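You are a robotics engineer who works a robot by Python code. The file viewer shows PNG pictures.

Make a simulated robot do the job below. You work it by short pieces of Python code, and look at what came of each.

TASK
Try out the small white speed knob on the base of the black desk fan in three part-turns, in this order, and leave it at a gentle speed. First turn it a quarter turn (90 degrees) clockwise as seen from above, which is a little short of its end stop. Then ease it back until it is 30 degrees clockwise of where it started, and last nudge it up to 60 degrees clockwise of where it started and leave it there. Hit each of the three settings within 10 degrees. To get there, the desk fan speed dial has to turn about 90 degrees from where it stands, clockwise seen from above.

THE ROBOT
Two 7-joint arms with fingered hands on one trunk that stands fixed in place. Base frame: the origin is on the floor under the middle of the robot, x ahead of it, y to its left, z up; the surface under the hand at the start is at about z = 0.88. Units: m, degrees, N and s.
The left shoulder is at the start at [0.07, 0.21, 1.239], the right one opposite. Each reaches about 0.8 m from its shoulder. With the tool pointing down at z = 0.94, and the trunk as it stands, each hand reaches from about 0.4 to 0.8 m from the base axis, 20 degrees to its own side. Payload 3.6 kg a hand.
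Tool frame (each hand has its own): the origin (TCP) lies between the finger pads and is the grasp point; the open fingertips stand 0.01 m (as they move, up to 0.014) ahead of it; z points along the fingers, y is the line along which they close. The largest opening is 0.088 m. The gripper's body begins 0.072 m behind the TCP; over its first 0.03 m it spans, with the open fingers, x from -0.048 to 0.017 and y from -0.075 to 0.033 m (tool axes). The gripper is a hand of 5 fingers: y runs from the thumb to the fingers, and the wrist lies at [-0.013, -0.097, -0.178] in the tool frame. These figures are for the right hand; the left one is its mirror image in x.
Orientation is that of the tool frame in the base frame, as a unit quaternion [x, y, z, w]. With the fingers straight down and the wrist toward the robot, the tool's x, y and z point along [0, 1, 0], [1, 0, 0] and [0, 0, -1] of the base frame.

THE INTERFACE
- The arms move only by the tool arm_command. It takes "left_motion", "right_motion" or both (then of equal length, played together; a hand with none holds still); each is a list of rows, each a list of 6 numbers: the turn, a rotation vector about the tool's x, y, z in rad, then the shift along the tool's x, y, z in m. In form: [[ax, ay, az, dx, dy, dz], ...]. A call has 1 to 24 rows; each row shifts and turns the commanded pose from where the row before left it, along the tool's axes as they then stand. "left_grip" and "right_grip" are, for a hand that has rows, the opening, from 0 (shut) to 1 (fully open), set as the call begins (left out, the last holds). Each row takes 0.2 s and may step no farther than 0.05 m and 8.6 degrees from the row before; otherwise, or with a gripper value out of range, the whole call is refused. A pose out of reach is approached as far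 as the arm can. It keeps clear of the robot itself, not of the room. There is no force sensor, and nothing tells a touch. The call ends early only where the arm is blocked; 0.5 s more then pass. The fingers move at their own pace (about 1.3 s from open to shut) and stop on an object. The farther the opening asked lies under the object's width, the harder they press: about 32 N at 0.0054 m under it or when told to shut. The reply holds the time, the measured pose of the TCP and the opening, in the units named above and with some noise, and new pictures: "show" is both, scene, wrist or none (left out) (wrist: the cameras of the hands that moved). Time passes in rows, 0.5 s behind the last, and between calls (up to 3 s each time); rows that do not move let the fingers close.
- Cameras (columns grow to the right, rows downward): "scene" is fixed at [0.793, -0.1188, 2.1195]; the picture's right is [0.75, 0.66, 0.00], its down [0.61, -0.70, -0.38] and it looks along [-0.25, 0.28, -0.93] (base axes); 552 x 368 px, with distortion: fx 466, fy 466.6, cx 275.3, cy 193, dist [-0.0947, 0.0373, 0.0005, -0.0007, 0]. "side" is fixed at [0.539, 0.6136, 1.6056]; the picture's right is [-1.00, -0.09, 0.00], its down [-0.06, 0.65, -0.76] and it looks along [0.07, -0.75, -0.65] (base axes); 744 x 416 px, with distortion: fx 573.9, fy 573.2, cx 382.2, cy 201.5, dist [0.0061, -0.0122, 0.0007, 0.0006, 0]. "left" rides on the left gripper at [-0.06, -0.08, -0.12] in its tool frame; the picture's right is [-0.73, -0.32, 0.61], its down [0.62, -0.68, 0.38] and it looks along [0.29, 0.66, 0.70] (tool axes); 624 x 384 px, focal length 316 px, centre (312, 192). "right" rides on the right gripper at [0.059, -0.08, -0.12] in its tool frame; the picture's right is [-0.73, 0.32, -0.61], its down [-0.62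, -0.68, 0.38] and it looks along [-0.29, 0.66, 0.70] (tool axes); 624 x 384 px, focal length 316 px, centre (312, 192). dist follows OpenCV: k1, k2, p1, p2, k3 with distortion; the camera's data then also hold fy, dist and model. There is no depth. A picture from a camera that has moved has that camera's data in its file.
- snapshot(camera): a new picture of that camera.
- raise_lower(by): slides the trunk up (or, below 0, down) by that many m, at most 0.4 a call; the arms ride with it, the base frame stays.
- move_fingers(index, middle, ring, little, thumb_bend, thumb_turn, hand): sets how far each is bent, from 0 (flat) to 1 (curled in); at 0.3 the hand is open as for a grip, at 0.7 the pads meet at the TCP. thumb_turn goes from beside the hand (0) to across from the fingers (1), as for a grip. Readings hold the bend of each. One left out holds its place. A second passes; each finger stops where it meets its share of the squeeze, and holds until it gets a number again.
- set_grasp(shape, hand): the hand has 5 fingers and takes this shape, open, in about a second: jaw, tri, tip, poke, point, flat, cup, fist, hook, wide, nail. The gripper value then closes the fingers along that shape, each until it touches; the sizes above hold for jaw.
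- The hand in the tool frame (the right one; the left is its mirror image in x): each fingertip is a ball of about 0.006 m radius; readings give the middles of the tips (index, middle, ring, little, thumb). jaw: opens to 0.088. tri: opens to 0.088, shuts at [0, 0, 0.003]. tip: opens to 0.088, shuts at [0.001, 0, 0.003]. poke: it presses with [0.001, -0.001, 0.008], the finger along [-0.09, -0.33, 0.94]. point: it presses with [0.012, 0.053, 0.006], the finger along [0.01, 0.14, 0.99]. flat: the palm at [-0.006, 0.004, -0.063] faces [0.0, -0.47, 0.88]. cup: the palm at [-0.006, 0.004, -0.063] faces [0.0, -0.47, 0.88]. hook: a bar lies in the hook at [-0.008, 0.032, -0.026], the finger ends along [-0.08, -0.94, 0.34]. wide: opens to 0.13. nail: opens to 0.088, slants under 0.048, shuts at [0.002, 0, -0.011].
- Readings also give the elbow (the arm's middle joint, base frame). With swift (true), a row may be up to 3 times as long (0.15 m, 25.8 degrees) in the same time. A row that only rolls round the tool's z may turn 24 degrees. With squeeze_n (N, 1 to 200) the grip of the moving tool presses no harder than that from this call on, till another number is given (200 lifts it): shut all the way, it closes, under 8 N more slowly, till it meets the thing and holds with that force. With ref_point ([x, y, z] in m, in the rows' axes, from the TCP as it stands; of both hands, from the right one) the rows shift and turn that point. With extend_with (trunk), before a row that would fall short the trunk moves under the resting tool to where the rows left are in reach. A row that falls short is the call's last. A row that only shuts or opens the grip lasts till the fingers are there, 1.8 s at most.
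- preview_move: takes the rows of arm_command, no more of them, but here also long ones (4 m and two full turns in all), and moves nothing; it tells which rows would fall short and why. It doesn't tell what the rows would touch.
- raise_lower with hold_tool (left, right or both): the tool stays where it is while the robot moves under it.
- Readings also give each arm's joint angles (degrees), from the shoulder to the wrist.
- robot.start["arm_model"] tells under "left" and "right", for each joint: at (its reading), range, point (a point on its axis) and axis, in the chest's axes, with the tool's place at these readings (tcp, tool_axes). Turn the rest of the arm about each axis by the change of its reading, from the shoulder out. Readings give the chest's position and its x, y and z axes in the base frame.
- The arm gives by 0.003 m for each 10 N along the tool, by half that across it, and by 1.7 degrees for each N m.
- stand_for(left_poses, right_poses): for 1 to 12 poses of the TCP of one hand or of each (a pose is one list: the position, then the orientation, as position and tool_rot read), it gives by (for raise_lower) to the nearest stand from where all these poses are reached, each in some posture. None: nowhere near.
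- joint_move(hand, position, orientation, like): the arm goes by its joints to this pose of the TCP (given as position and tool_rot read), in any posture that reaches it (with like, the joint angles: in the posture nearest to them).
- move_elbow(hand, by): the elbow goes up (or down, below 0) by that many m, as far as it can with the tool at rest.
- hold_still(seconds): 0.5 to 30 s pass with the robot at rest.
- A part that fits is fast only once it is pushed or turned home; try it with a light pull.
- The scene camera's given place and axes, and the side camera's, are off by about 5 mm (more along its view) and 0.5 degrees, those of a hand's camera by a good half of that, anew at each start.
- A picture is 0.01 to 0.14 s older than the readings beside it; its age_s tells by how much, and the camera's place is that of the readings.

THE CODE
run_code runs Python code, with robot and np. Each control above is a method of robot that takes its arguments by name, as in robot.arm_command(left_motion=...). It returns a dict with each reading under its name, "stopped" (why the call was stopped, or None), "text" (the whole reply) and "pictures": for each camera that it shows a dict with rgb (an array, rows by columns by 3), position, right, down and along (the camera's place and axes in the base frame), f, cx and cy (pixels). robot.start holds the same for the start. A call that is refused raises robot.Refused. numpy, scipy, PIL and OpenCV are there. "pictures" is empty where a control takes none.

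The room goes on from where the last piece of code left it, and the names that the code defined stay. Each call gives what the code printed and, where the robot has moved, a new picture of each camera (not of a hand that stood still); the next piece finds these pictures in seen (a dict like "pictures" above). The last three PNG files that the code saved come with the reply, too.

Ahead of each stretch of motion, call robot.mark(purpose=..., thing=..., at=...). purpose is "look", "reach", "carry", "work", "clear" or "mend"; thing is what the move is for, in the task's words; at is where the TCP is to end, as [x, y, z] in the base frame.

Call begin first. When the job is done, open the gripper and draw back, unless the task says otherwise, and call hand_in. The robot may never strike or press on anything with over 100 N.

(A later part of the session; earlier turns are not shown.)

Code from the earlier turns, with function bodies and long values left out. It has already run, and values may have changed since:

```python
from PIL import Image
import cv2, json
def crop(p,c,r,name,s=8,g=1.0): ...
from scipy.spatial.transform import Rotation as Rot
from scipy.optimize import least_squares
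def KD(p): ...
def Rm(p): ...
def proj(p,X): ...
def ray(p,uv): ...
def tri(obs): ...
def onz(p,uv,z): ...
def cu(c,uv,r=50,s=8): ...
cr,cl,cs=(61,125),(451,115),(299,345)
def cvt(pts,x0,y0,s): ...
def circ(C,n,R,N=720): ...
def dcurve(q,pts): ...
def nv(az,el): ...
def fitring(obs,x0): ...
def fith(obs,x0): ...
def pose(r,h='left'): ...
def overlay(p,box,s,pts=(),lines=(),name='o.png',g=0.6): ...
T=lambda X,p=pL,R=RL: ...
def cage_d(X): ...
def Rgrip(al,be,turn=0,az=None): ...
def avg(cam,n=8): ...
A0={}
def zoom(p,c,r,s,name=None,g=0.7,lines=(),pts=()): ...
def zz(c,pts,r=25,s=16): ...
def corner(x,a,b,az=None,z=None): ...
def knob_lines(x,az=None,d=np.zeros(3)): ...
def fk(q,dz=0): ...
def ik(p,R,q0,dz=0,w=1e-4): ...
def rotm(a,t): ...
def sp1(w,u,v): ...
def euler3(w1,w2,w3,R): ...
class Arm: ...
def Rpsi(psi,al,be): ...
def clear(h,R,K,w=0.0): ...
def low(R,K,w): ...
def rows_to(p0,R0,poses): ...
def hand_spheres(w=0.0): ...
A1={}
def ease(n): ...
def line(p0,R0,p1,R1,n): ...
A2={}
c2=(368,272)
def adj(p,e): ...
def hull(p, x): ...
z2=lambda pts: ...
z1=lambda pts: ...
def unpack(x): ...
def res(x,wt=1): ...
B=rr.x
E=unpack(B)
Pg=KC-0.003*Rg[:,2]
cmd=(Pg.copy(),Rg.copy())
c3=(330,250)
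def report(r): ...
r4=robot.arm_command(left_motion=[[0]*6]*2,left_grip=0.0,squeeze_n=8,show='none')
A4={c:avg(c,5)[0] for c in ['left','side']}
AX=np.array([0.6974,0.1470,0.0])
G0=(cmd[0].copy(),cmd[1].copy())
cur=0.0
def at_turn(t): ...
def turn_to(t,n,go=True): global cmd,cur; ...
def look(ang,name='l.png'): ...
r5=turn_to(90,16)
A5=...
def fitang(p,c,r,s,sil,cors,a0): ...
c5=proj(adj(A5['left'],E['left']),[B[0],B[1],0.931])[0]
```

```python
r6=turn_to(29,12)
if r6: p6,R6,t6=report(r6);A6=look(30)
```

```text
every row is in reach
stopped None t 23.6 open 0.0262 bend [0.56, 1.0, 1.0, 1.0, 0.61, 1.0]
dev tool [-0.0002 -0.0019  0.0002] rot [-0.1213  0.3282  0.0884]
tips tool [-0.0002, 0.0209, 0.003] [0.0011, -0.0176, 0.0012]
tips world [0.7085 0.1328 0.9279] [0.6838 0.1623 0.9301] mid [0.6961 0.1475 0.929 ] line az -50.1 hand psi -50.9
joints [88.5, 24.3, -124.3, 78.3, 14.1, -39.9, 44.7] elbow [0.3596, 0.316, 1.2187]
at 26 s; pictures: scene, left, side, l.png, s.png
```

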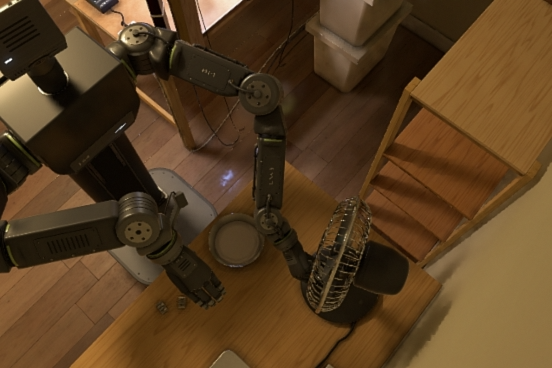

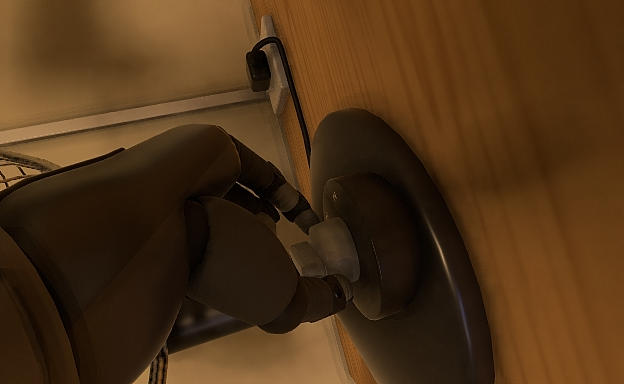

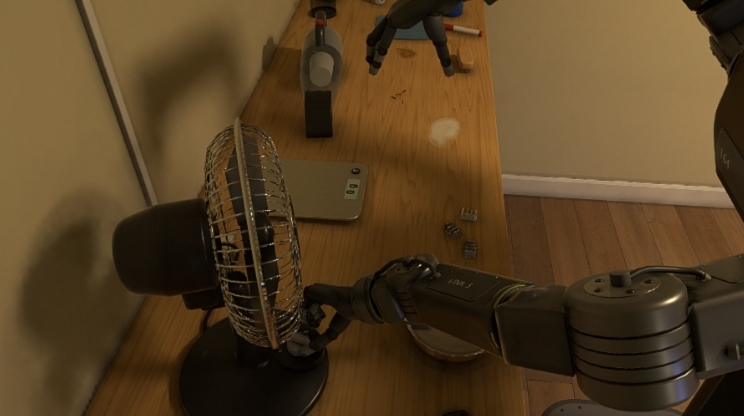

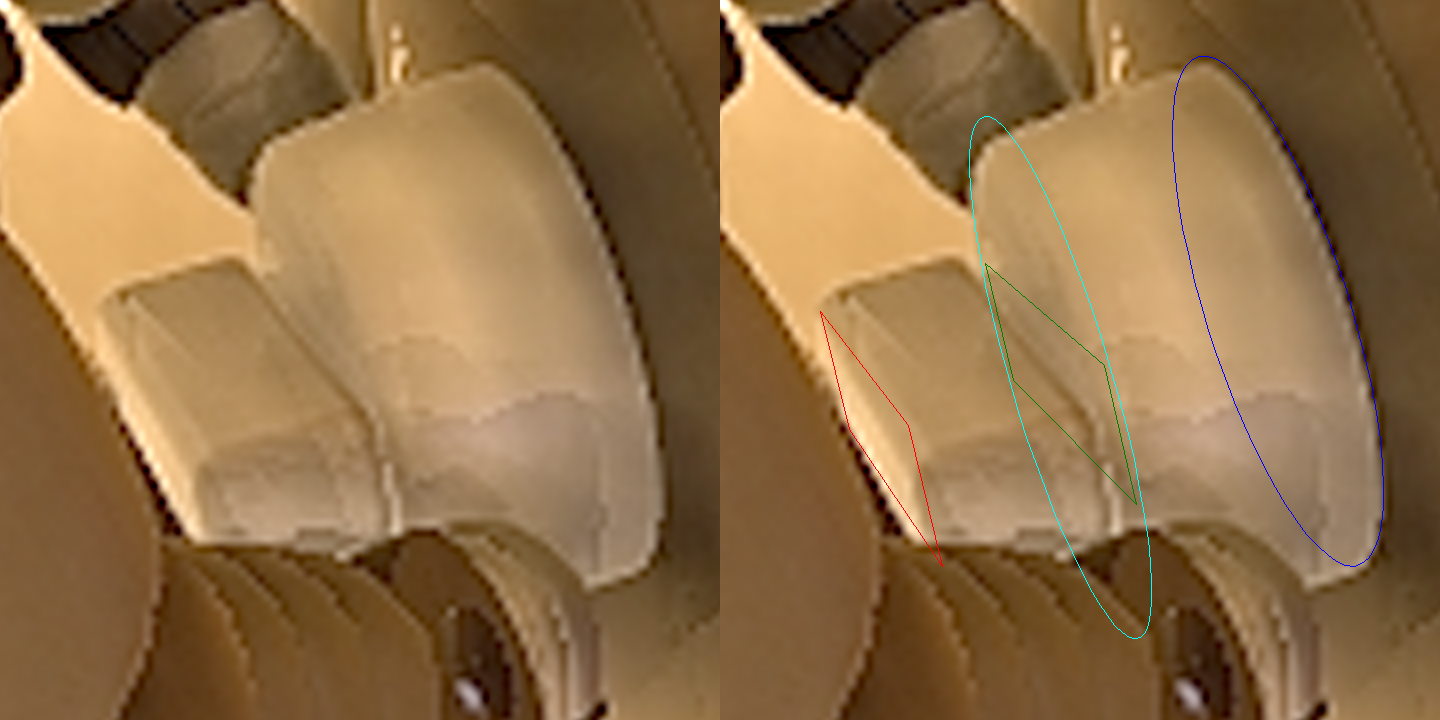

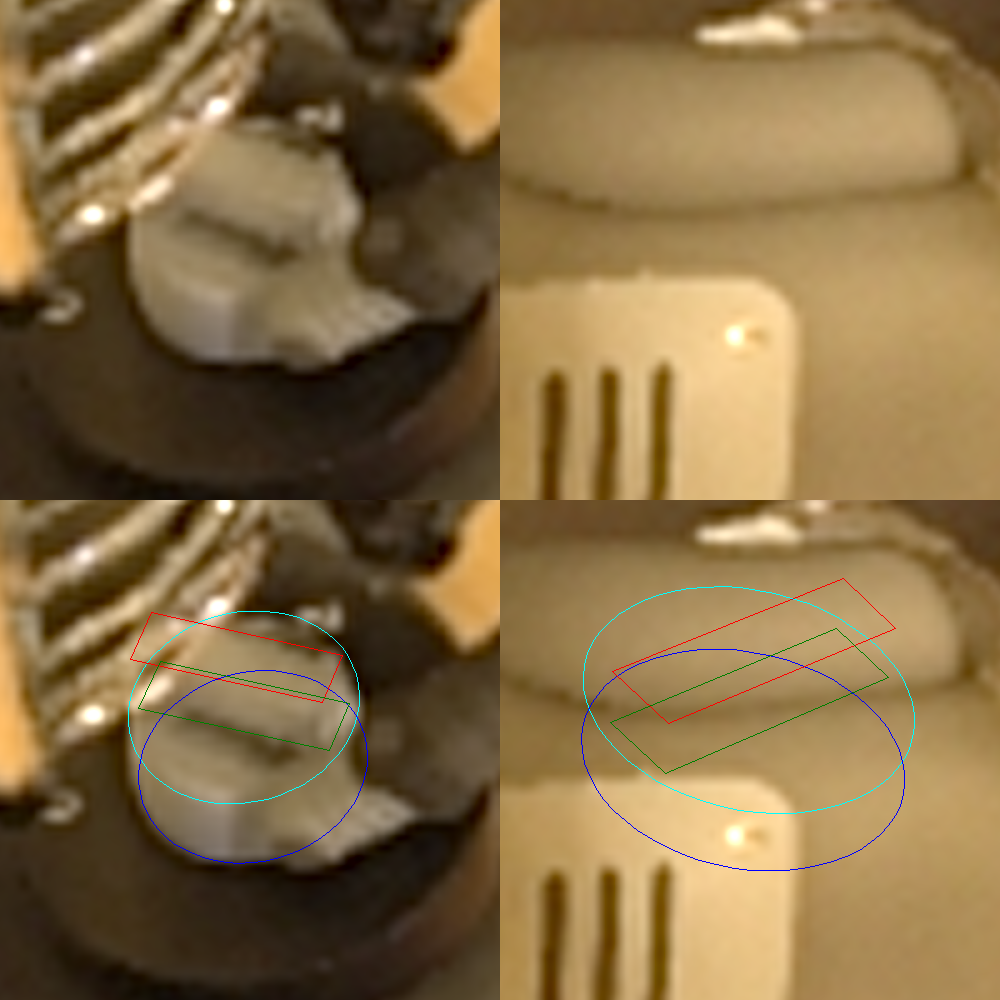

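```python
c6=proj(adj(A6['left'],E['left']),[B[0],B[1],0.931])[0]
print('turn 2',fitang(A6['left'],c6,45,8,[(250,210),(268,145),(380,95),(480,63),(535,110),(600,250),(650,410),(664,500),(645,565)],{(-1,-1,1):(195,462),(-1,-1,0):(375,418),(1,-1,1):(98,300),(1,-1,0):(250,255)},30))
A6['side']=avg('side',12)[0]
ims=[np.array(zoom(A6['side'],cs,18,12,None,0.8))]
for a in [30,36,42]: ims.append(np.array(zoom(adj(A6['side'],E['side']),cs,18,12,None,0.8,knob_lines(B,B[5]-np.radians(a))[2:])))
top=np.hstack(ims)
ims=[np.array(zoom(A0['side'],cs,18,12,None,0.8))]
for a in [-6,0,6]: ims.append(np.array(zoom(adj(A0['side'],E['side']),cs,18,12,None,0.8,knob_lines(B,B[5]-np.radians(a))[2:])))
Image.fromarray(np.vstack([top,np.hstack(ims)])).save('s.png')
```

```text
turn 2 (array([ 0.0001,  0.0004,  0.0004, 36.9186]), np.float64(0.62))
at 29 s; pictures: s.png
```

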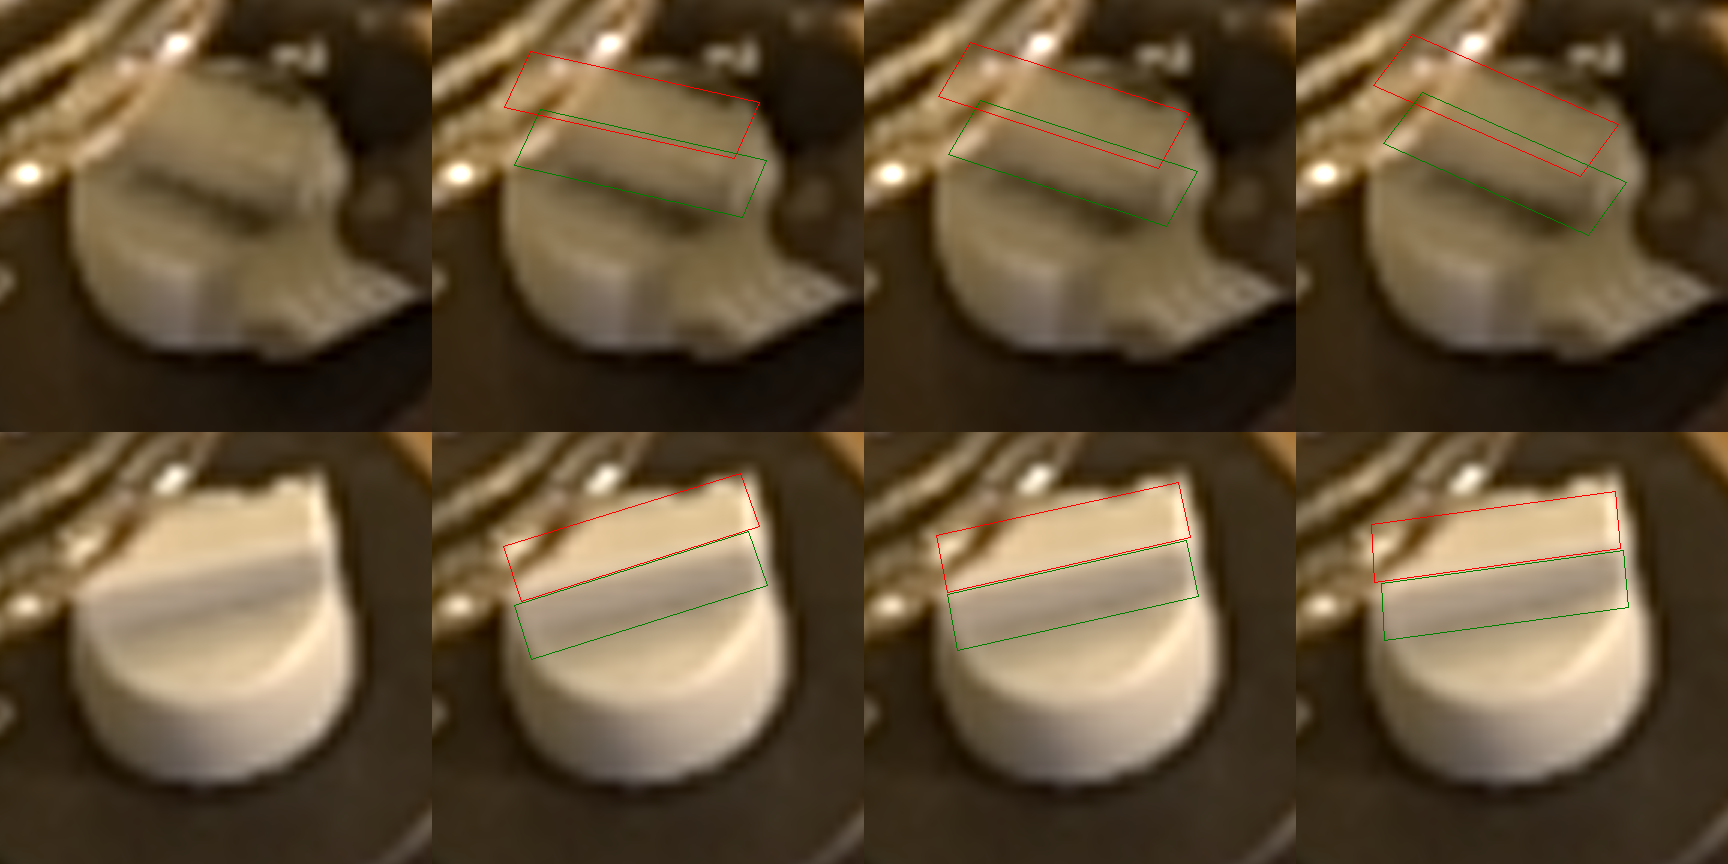

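```python
r7=turn_to(21,3)
if r7:
    p7,R7,t7=report(r7);A7=look(30)
    ims=[np.array(zoom(A7['side'],cs,18,12,None,0.8))]
    for a in [24,30,36]: ims.append(np.array(zoom(adj(A7['side'],E['side']),cs,18,12,None,0.8,knob_lines(B,B[5]-np.radians(a))[2:])))
    Image.fromarray(np.hstack(ims)).save('s.png')
```

```text
every row is in reach
stopped None t 30.6 open 0.0264 bend [0.57, 1.0, 1.0, 1.0, 0.6, 1.0]
dev tool [ 0.0003 -0.0006  0.0012] rot [-0.163   0.3142 -0.1134]
tips tool [0.0005, 0.0204, 0.0024] [0.0003, -0.017, 0.0027]
tips world [0.7116 0.1346 0.9286] [0.6843 0.1603 0.9284] mid [0.698  0.1475 0.9285] line az -43.3 hand psi -43.1
joints [87.5, 21.1, -122.9, 75.9, 19.0, -47.2, 45.2] elbow [0.3638, 0.2985, 1.2116]
at 31 s; pictures: scene, left, side, l.png, s.png
```

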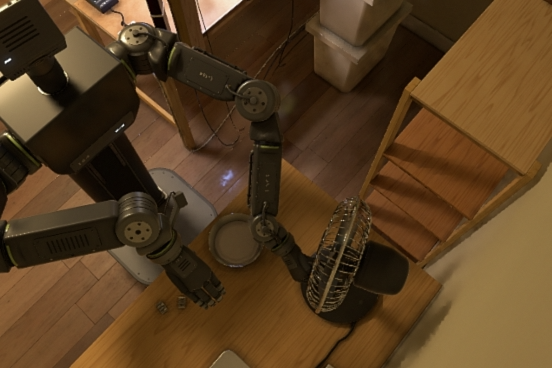

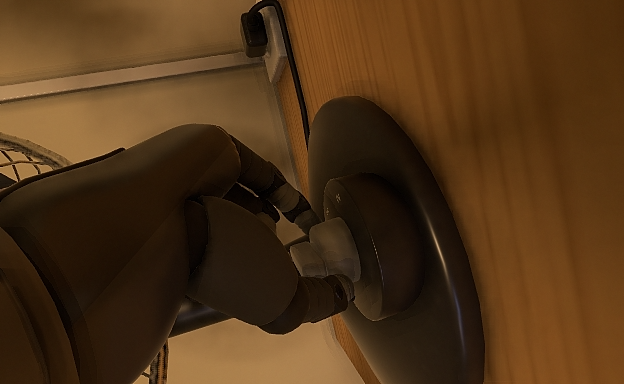

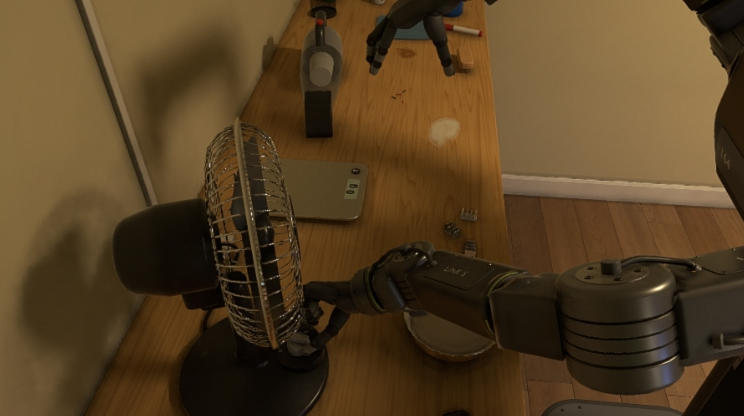

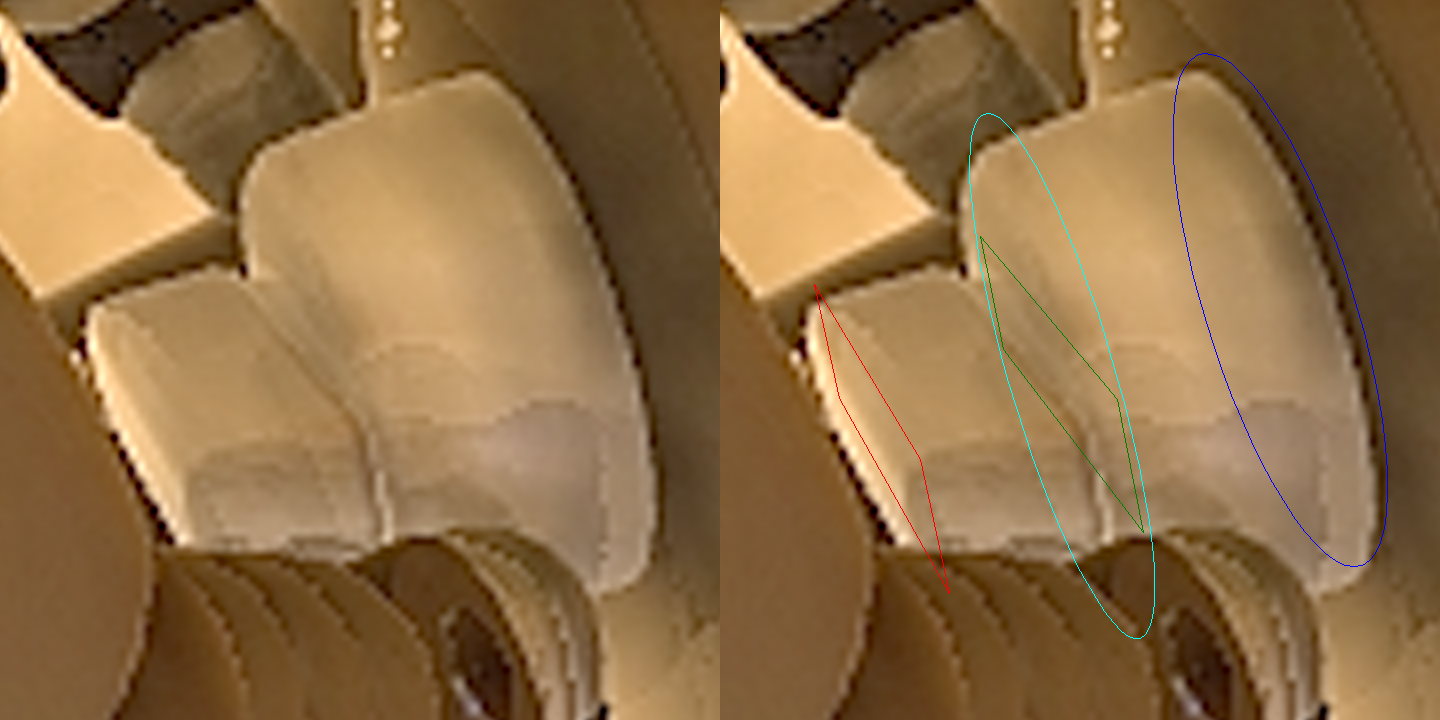

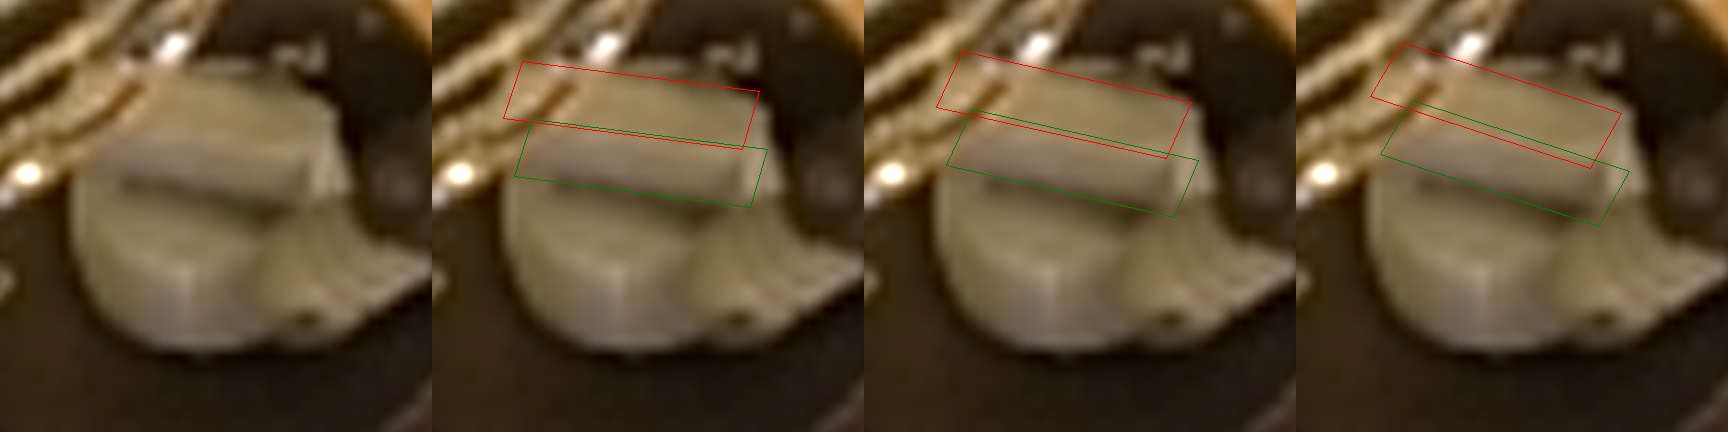

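```python
c7=proj(adj(A7['left'],E['left']),[B[0],B[1],0.931])[0]
print('turn 2',fitang(A7['left'],c7,45,8,[(242,210),(262,153),(370,105),(470,70),(525,115),(590,250),(643,410),(657,510),(638,575)],{(-1,-1,1):(185,468),(-1,-1,0):(368,425),(1,-1,1):(88,310),(1,-1,0):(243,265)},30))
r8=turn_to(54,7)
if r8:
    p8,R8,t8=report(r8);A8=look(60)
    ims=[np.array(zoom(A8['side'],cs,18,12,None,0.8))]
    for a in [54,60,66]: ims.append(np.array(zoom(adj(A8['side'],E['side']),cs,18,12,None,0.8,knob_lines(B,B[5]-np.radians(a))[2:])))
    Image.fromarray(np.hstack(ims)).save('s.png')
```

```text
turn 2 (array([ 0.0004,  0.001 ,  0.0011, 28.3703]), np.float64(0.63))
every row is in reach
stopped None t 33.1 open 0.0267 bend [0.57, 1.0, 1.0, 1.0, 0.6, 1.0]
dev tool [ 0.0007 -0.0009  0.0011] rot [ 0.148   0.0567 -0.1789]
tips tool [0.0005, 0.0204, 0.0024] [-0.0004, -0.0159, 0.0018]
tips world [0.7027 0.1292 0.9289] [0.693  0.1642 0.9287] mid [0.6979 0.1467 0.9288] line az -74.5 hand psi -76.2
joints [86.7, 32.8, -121.0, 76.1, -3.6, -10.8, 41.4] elbow [0.3401, 0.3522, 1.2108]
at 35 s; pictures: scene, left, side, l.png, s.png
```

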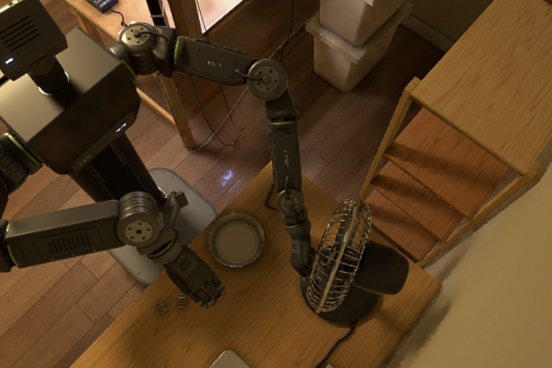

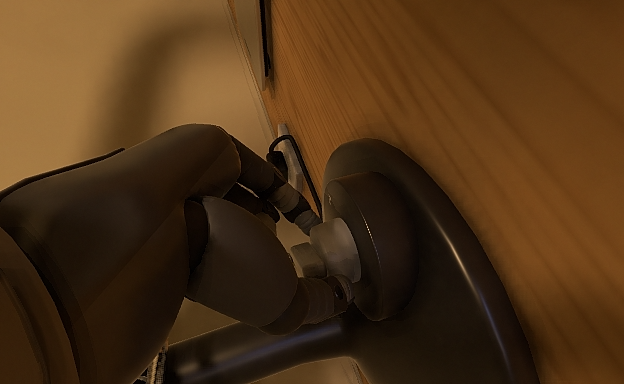

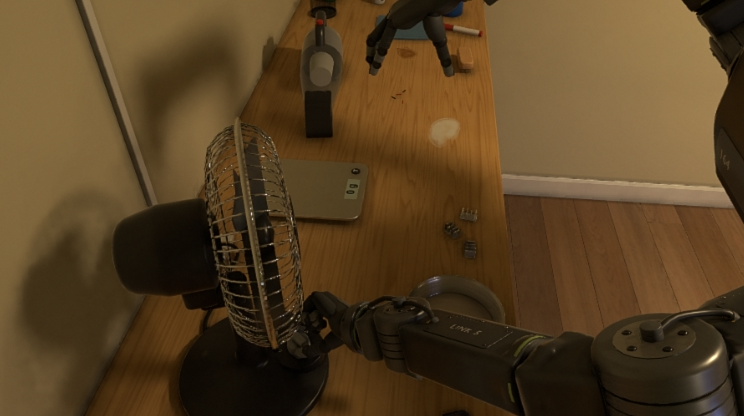

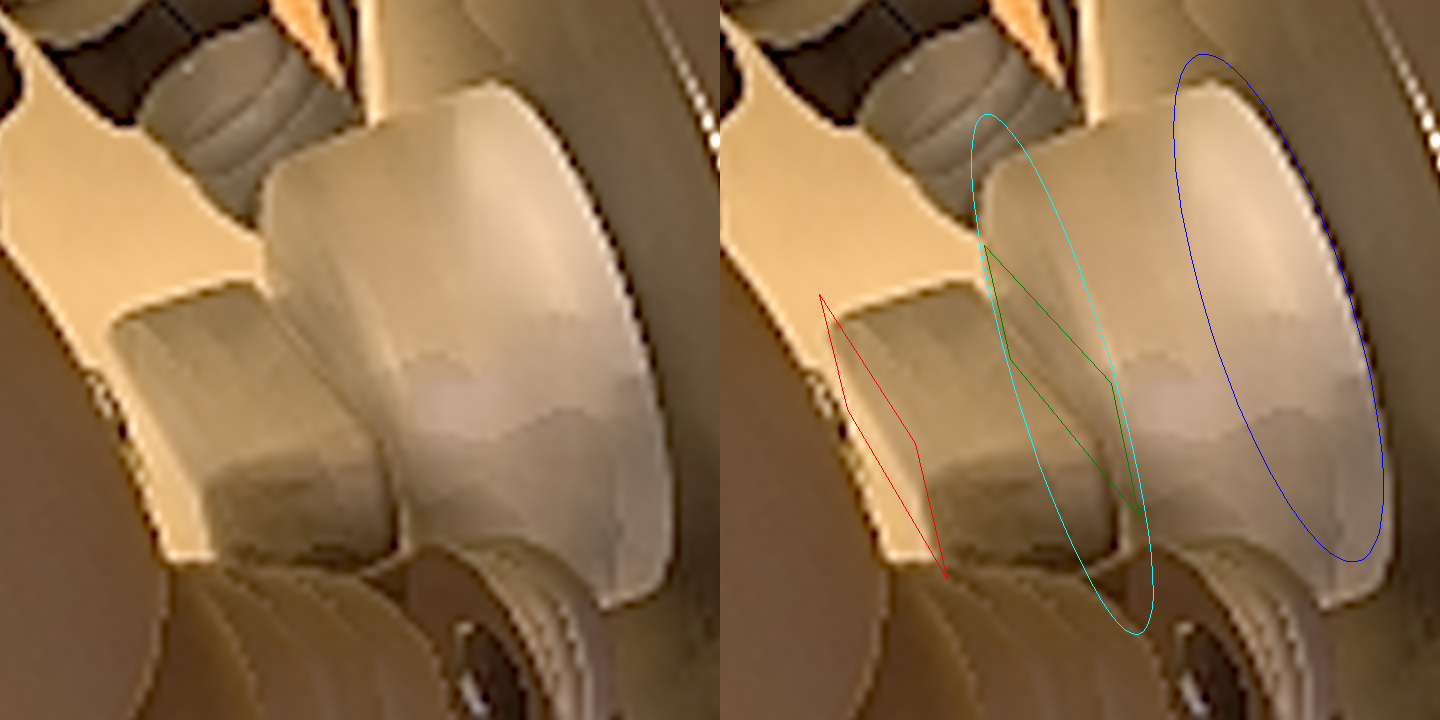

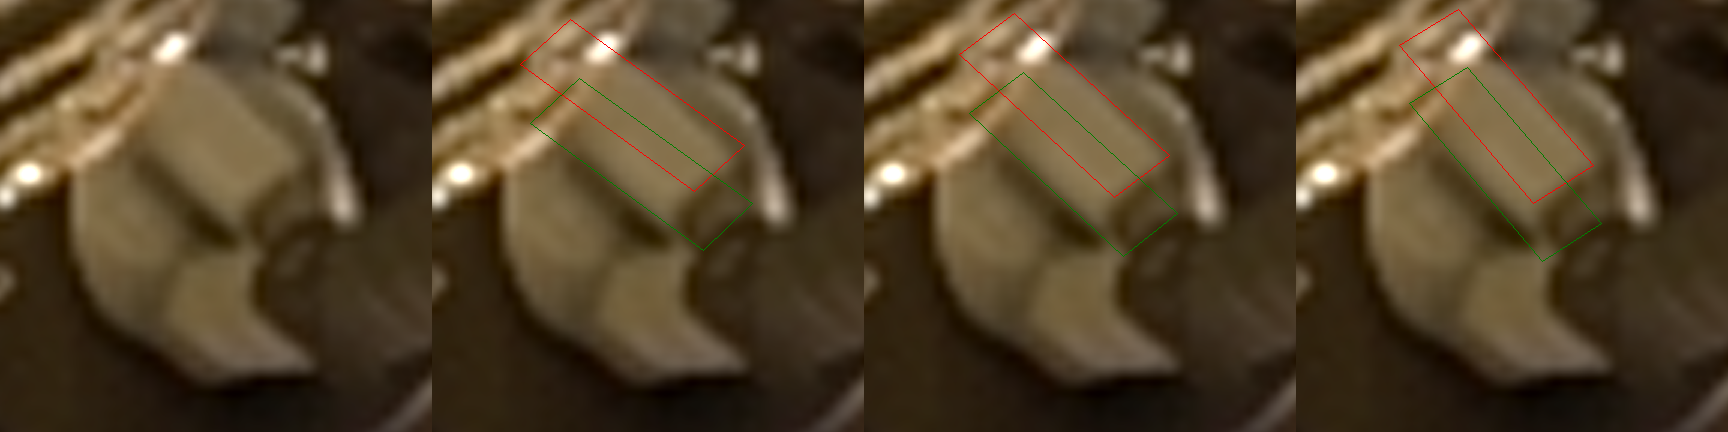

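```python
c8=proj(adj(A8['left'],E['left']),[B[0],B[1],0.931])[0]
f8=fitang(A8['left'],c8,45,8,[(262,225),(278,165),(385,120),(490,83),(545,125),(612,270),(660,425),(674,530),(655,590)],{(-1,-1,1):(205,480),(-1,-1,0):(382,437),(1,-1,1):(110,322),(1,-1,0):(262,282)},60);print(f8)
if abs(f8[0][3]-60.5)<4:
    pc,Rc=cmd
    pa=pc-0.05*Rc[:,2];pe=np.array([0.56,0.17,1.04])
    ts=ease(10);poses=[(pc,Rc)]*3+[((1-t)**2*pc+2*t*(1-t)*(pc-0.085*Rc[:,2])+t*t*pe,Rc) for t in ts]
    print([round(float(clear('left',R,p,.028)[0]),3) for p,R in poses],[round(float(low(R,p,.028)[0]),3) for p,R in poses])
    rows=rows_to(pc,Rc,poses);pv=robot.preview_move(left_motion=rows)['text'];print(pv)
    if pv.startswith('every row'):
        robot.mark(purpose='clear',thing='white speed knob of the desk fan',at=pe.tolist())
        r9=robot.arm_command(left_motion=rows,left_grip=0.7,show='none');cmd=poses[-1];p9,R9,t9=report(r9)
        A9=look(60)
```

```text
(array([ 0.0005,  0.0019,  0.0003, 60.9205]), np.float64(0.73))
[0.033, 0.033, 0.033, 0.033, 0.033, 0.035, 0.041, 0.049, 0.06, 0.071, 0.082, 0.091, 0.098] [0.058, 0.058, 0.058, 0.058, 0.06, 0.066, 0.076, 0.088, 0.092, 0.098, 0.103, 0.109, 0.114]
every row is in reach
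left fingertips at the last pose, as now bent (base frame): [[0.567, 0.151, 1.038], [0.527, 0.164, 1.076], [0.531, 0.167, 1.092], [0.533, 0.168, 1.101], [0.557, 0.188, 1.039]]
stopped None t 41.5 open 0.0604 bend [0.42, 0.93, 0.95, 0.96, 0.41, 1.0]
dev tool [-0.0003  0.0004 -0.0018] rot [ 0.148   0.0567 -0.1789]
tips tool [0.0006, 0.0356, 0.0034] [-0.0005, -0.0373, 0.0015]
tips world [0.5699 0.1354 1.0391] [0.5504 0.2056 1.0397] mid [0.5602 0.1705 1.0394] line az -74.5 hand psi -76.2
joints [110.6, 55.6, -129.5, 121.3, 16.4, -28.7, 22.8] elbow [0.2546, 0.4507, 1.2858]
at 44 s; pictures: scene, left, side, l.png, s.png
```

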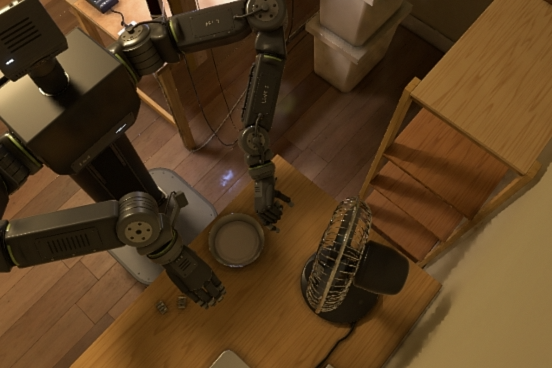

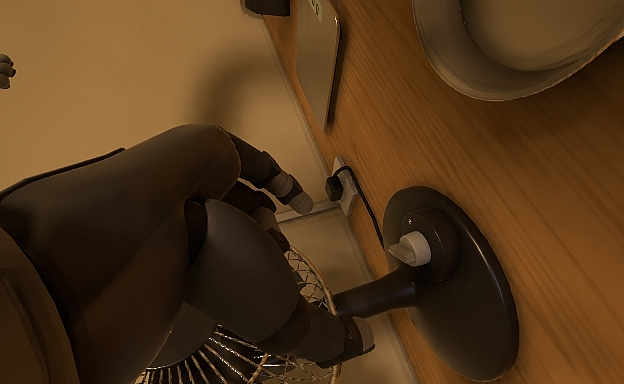

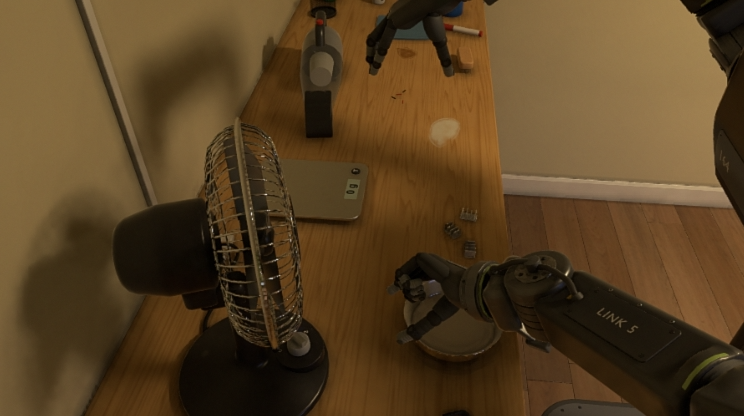

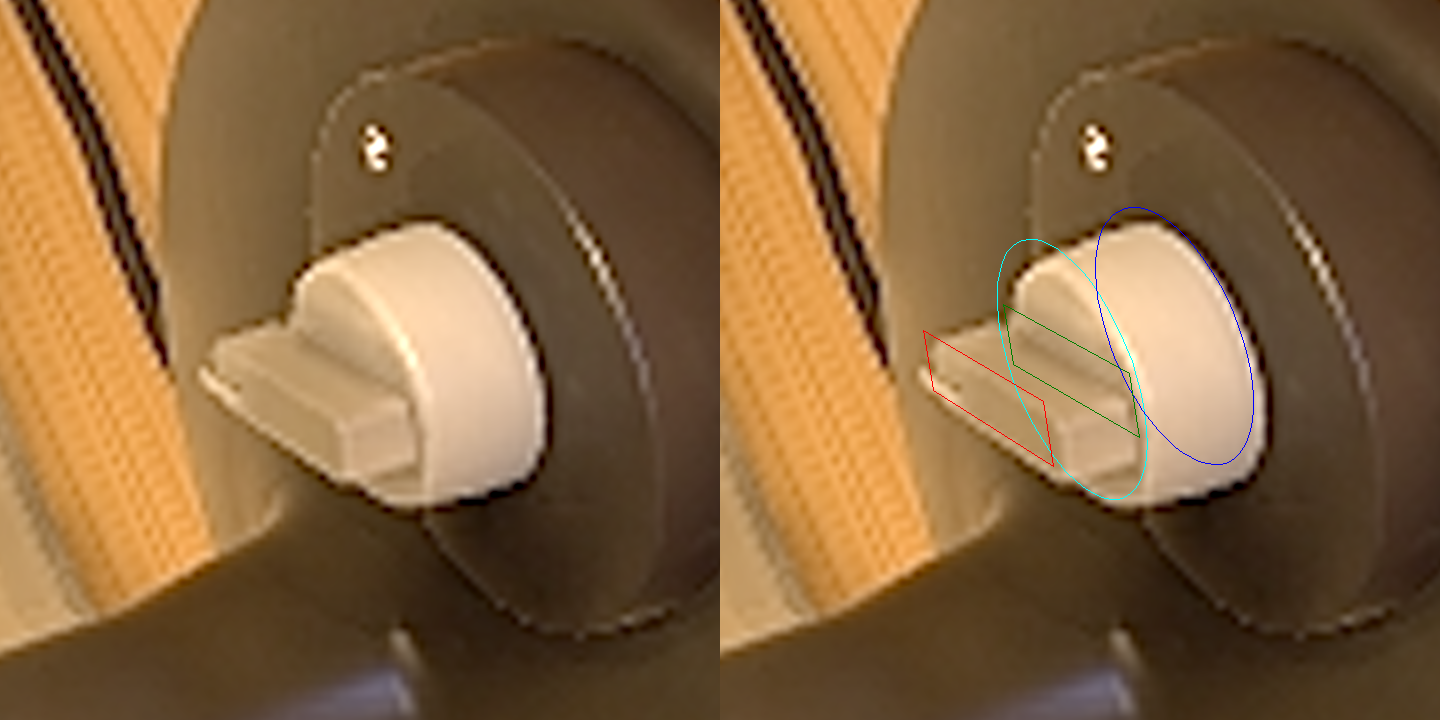

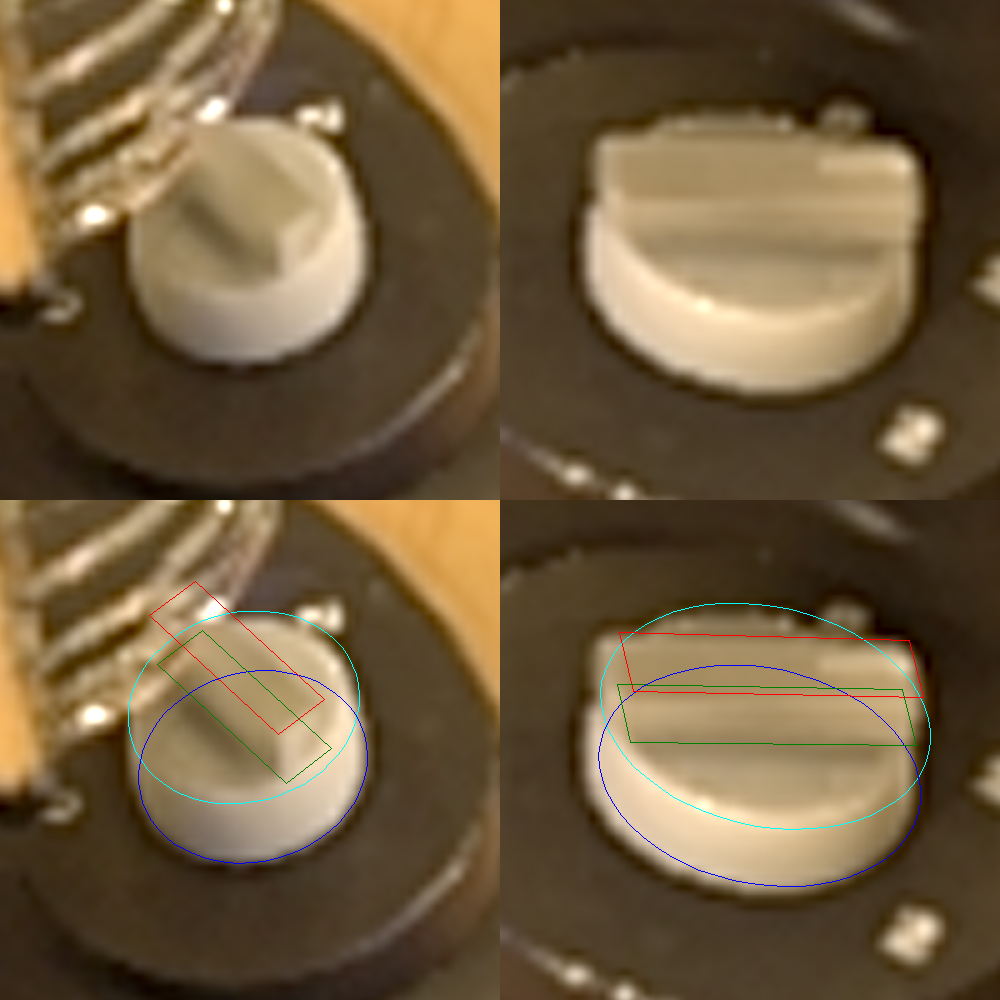

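Request:
hand_in()

```text
Handed in.
```

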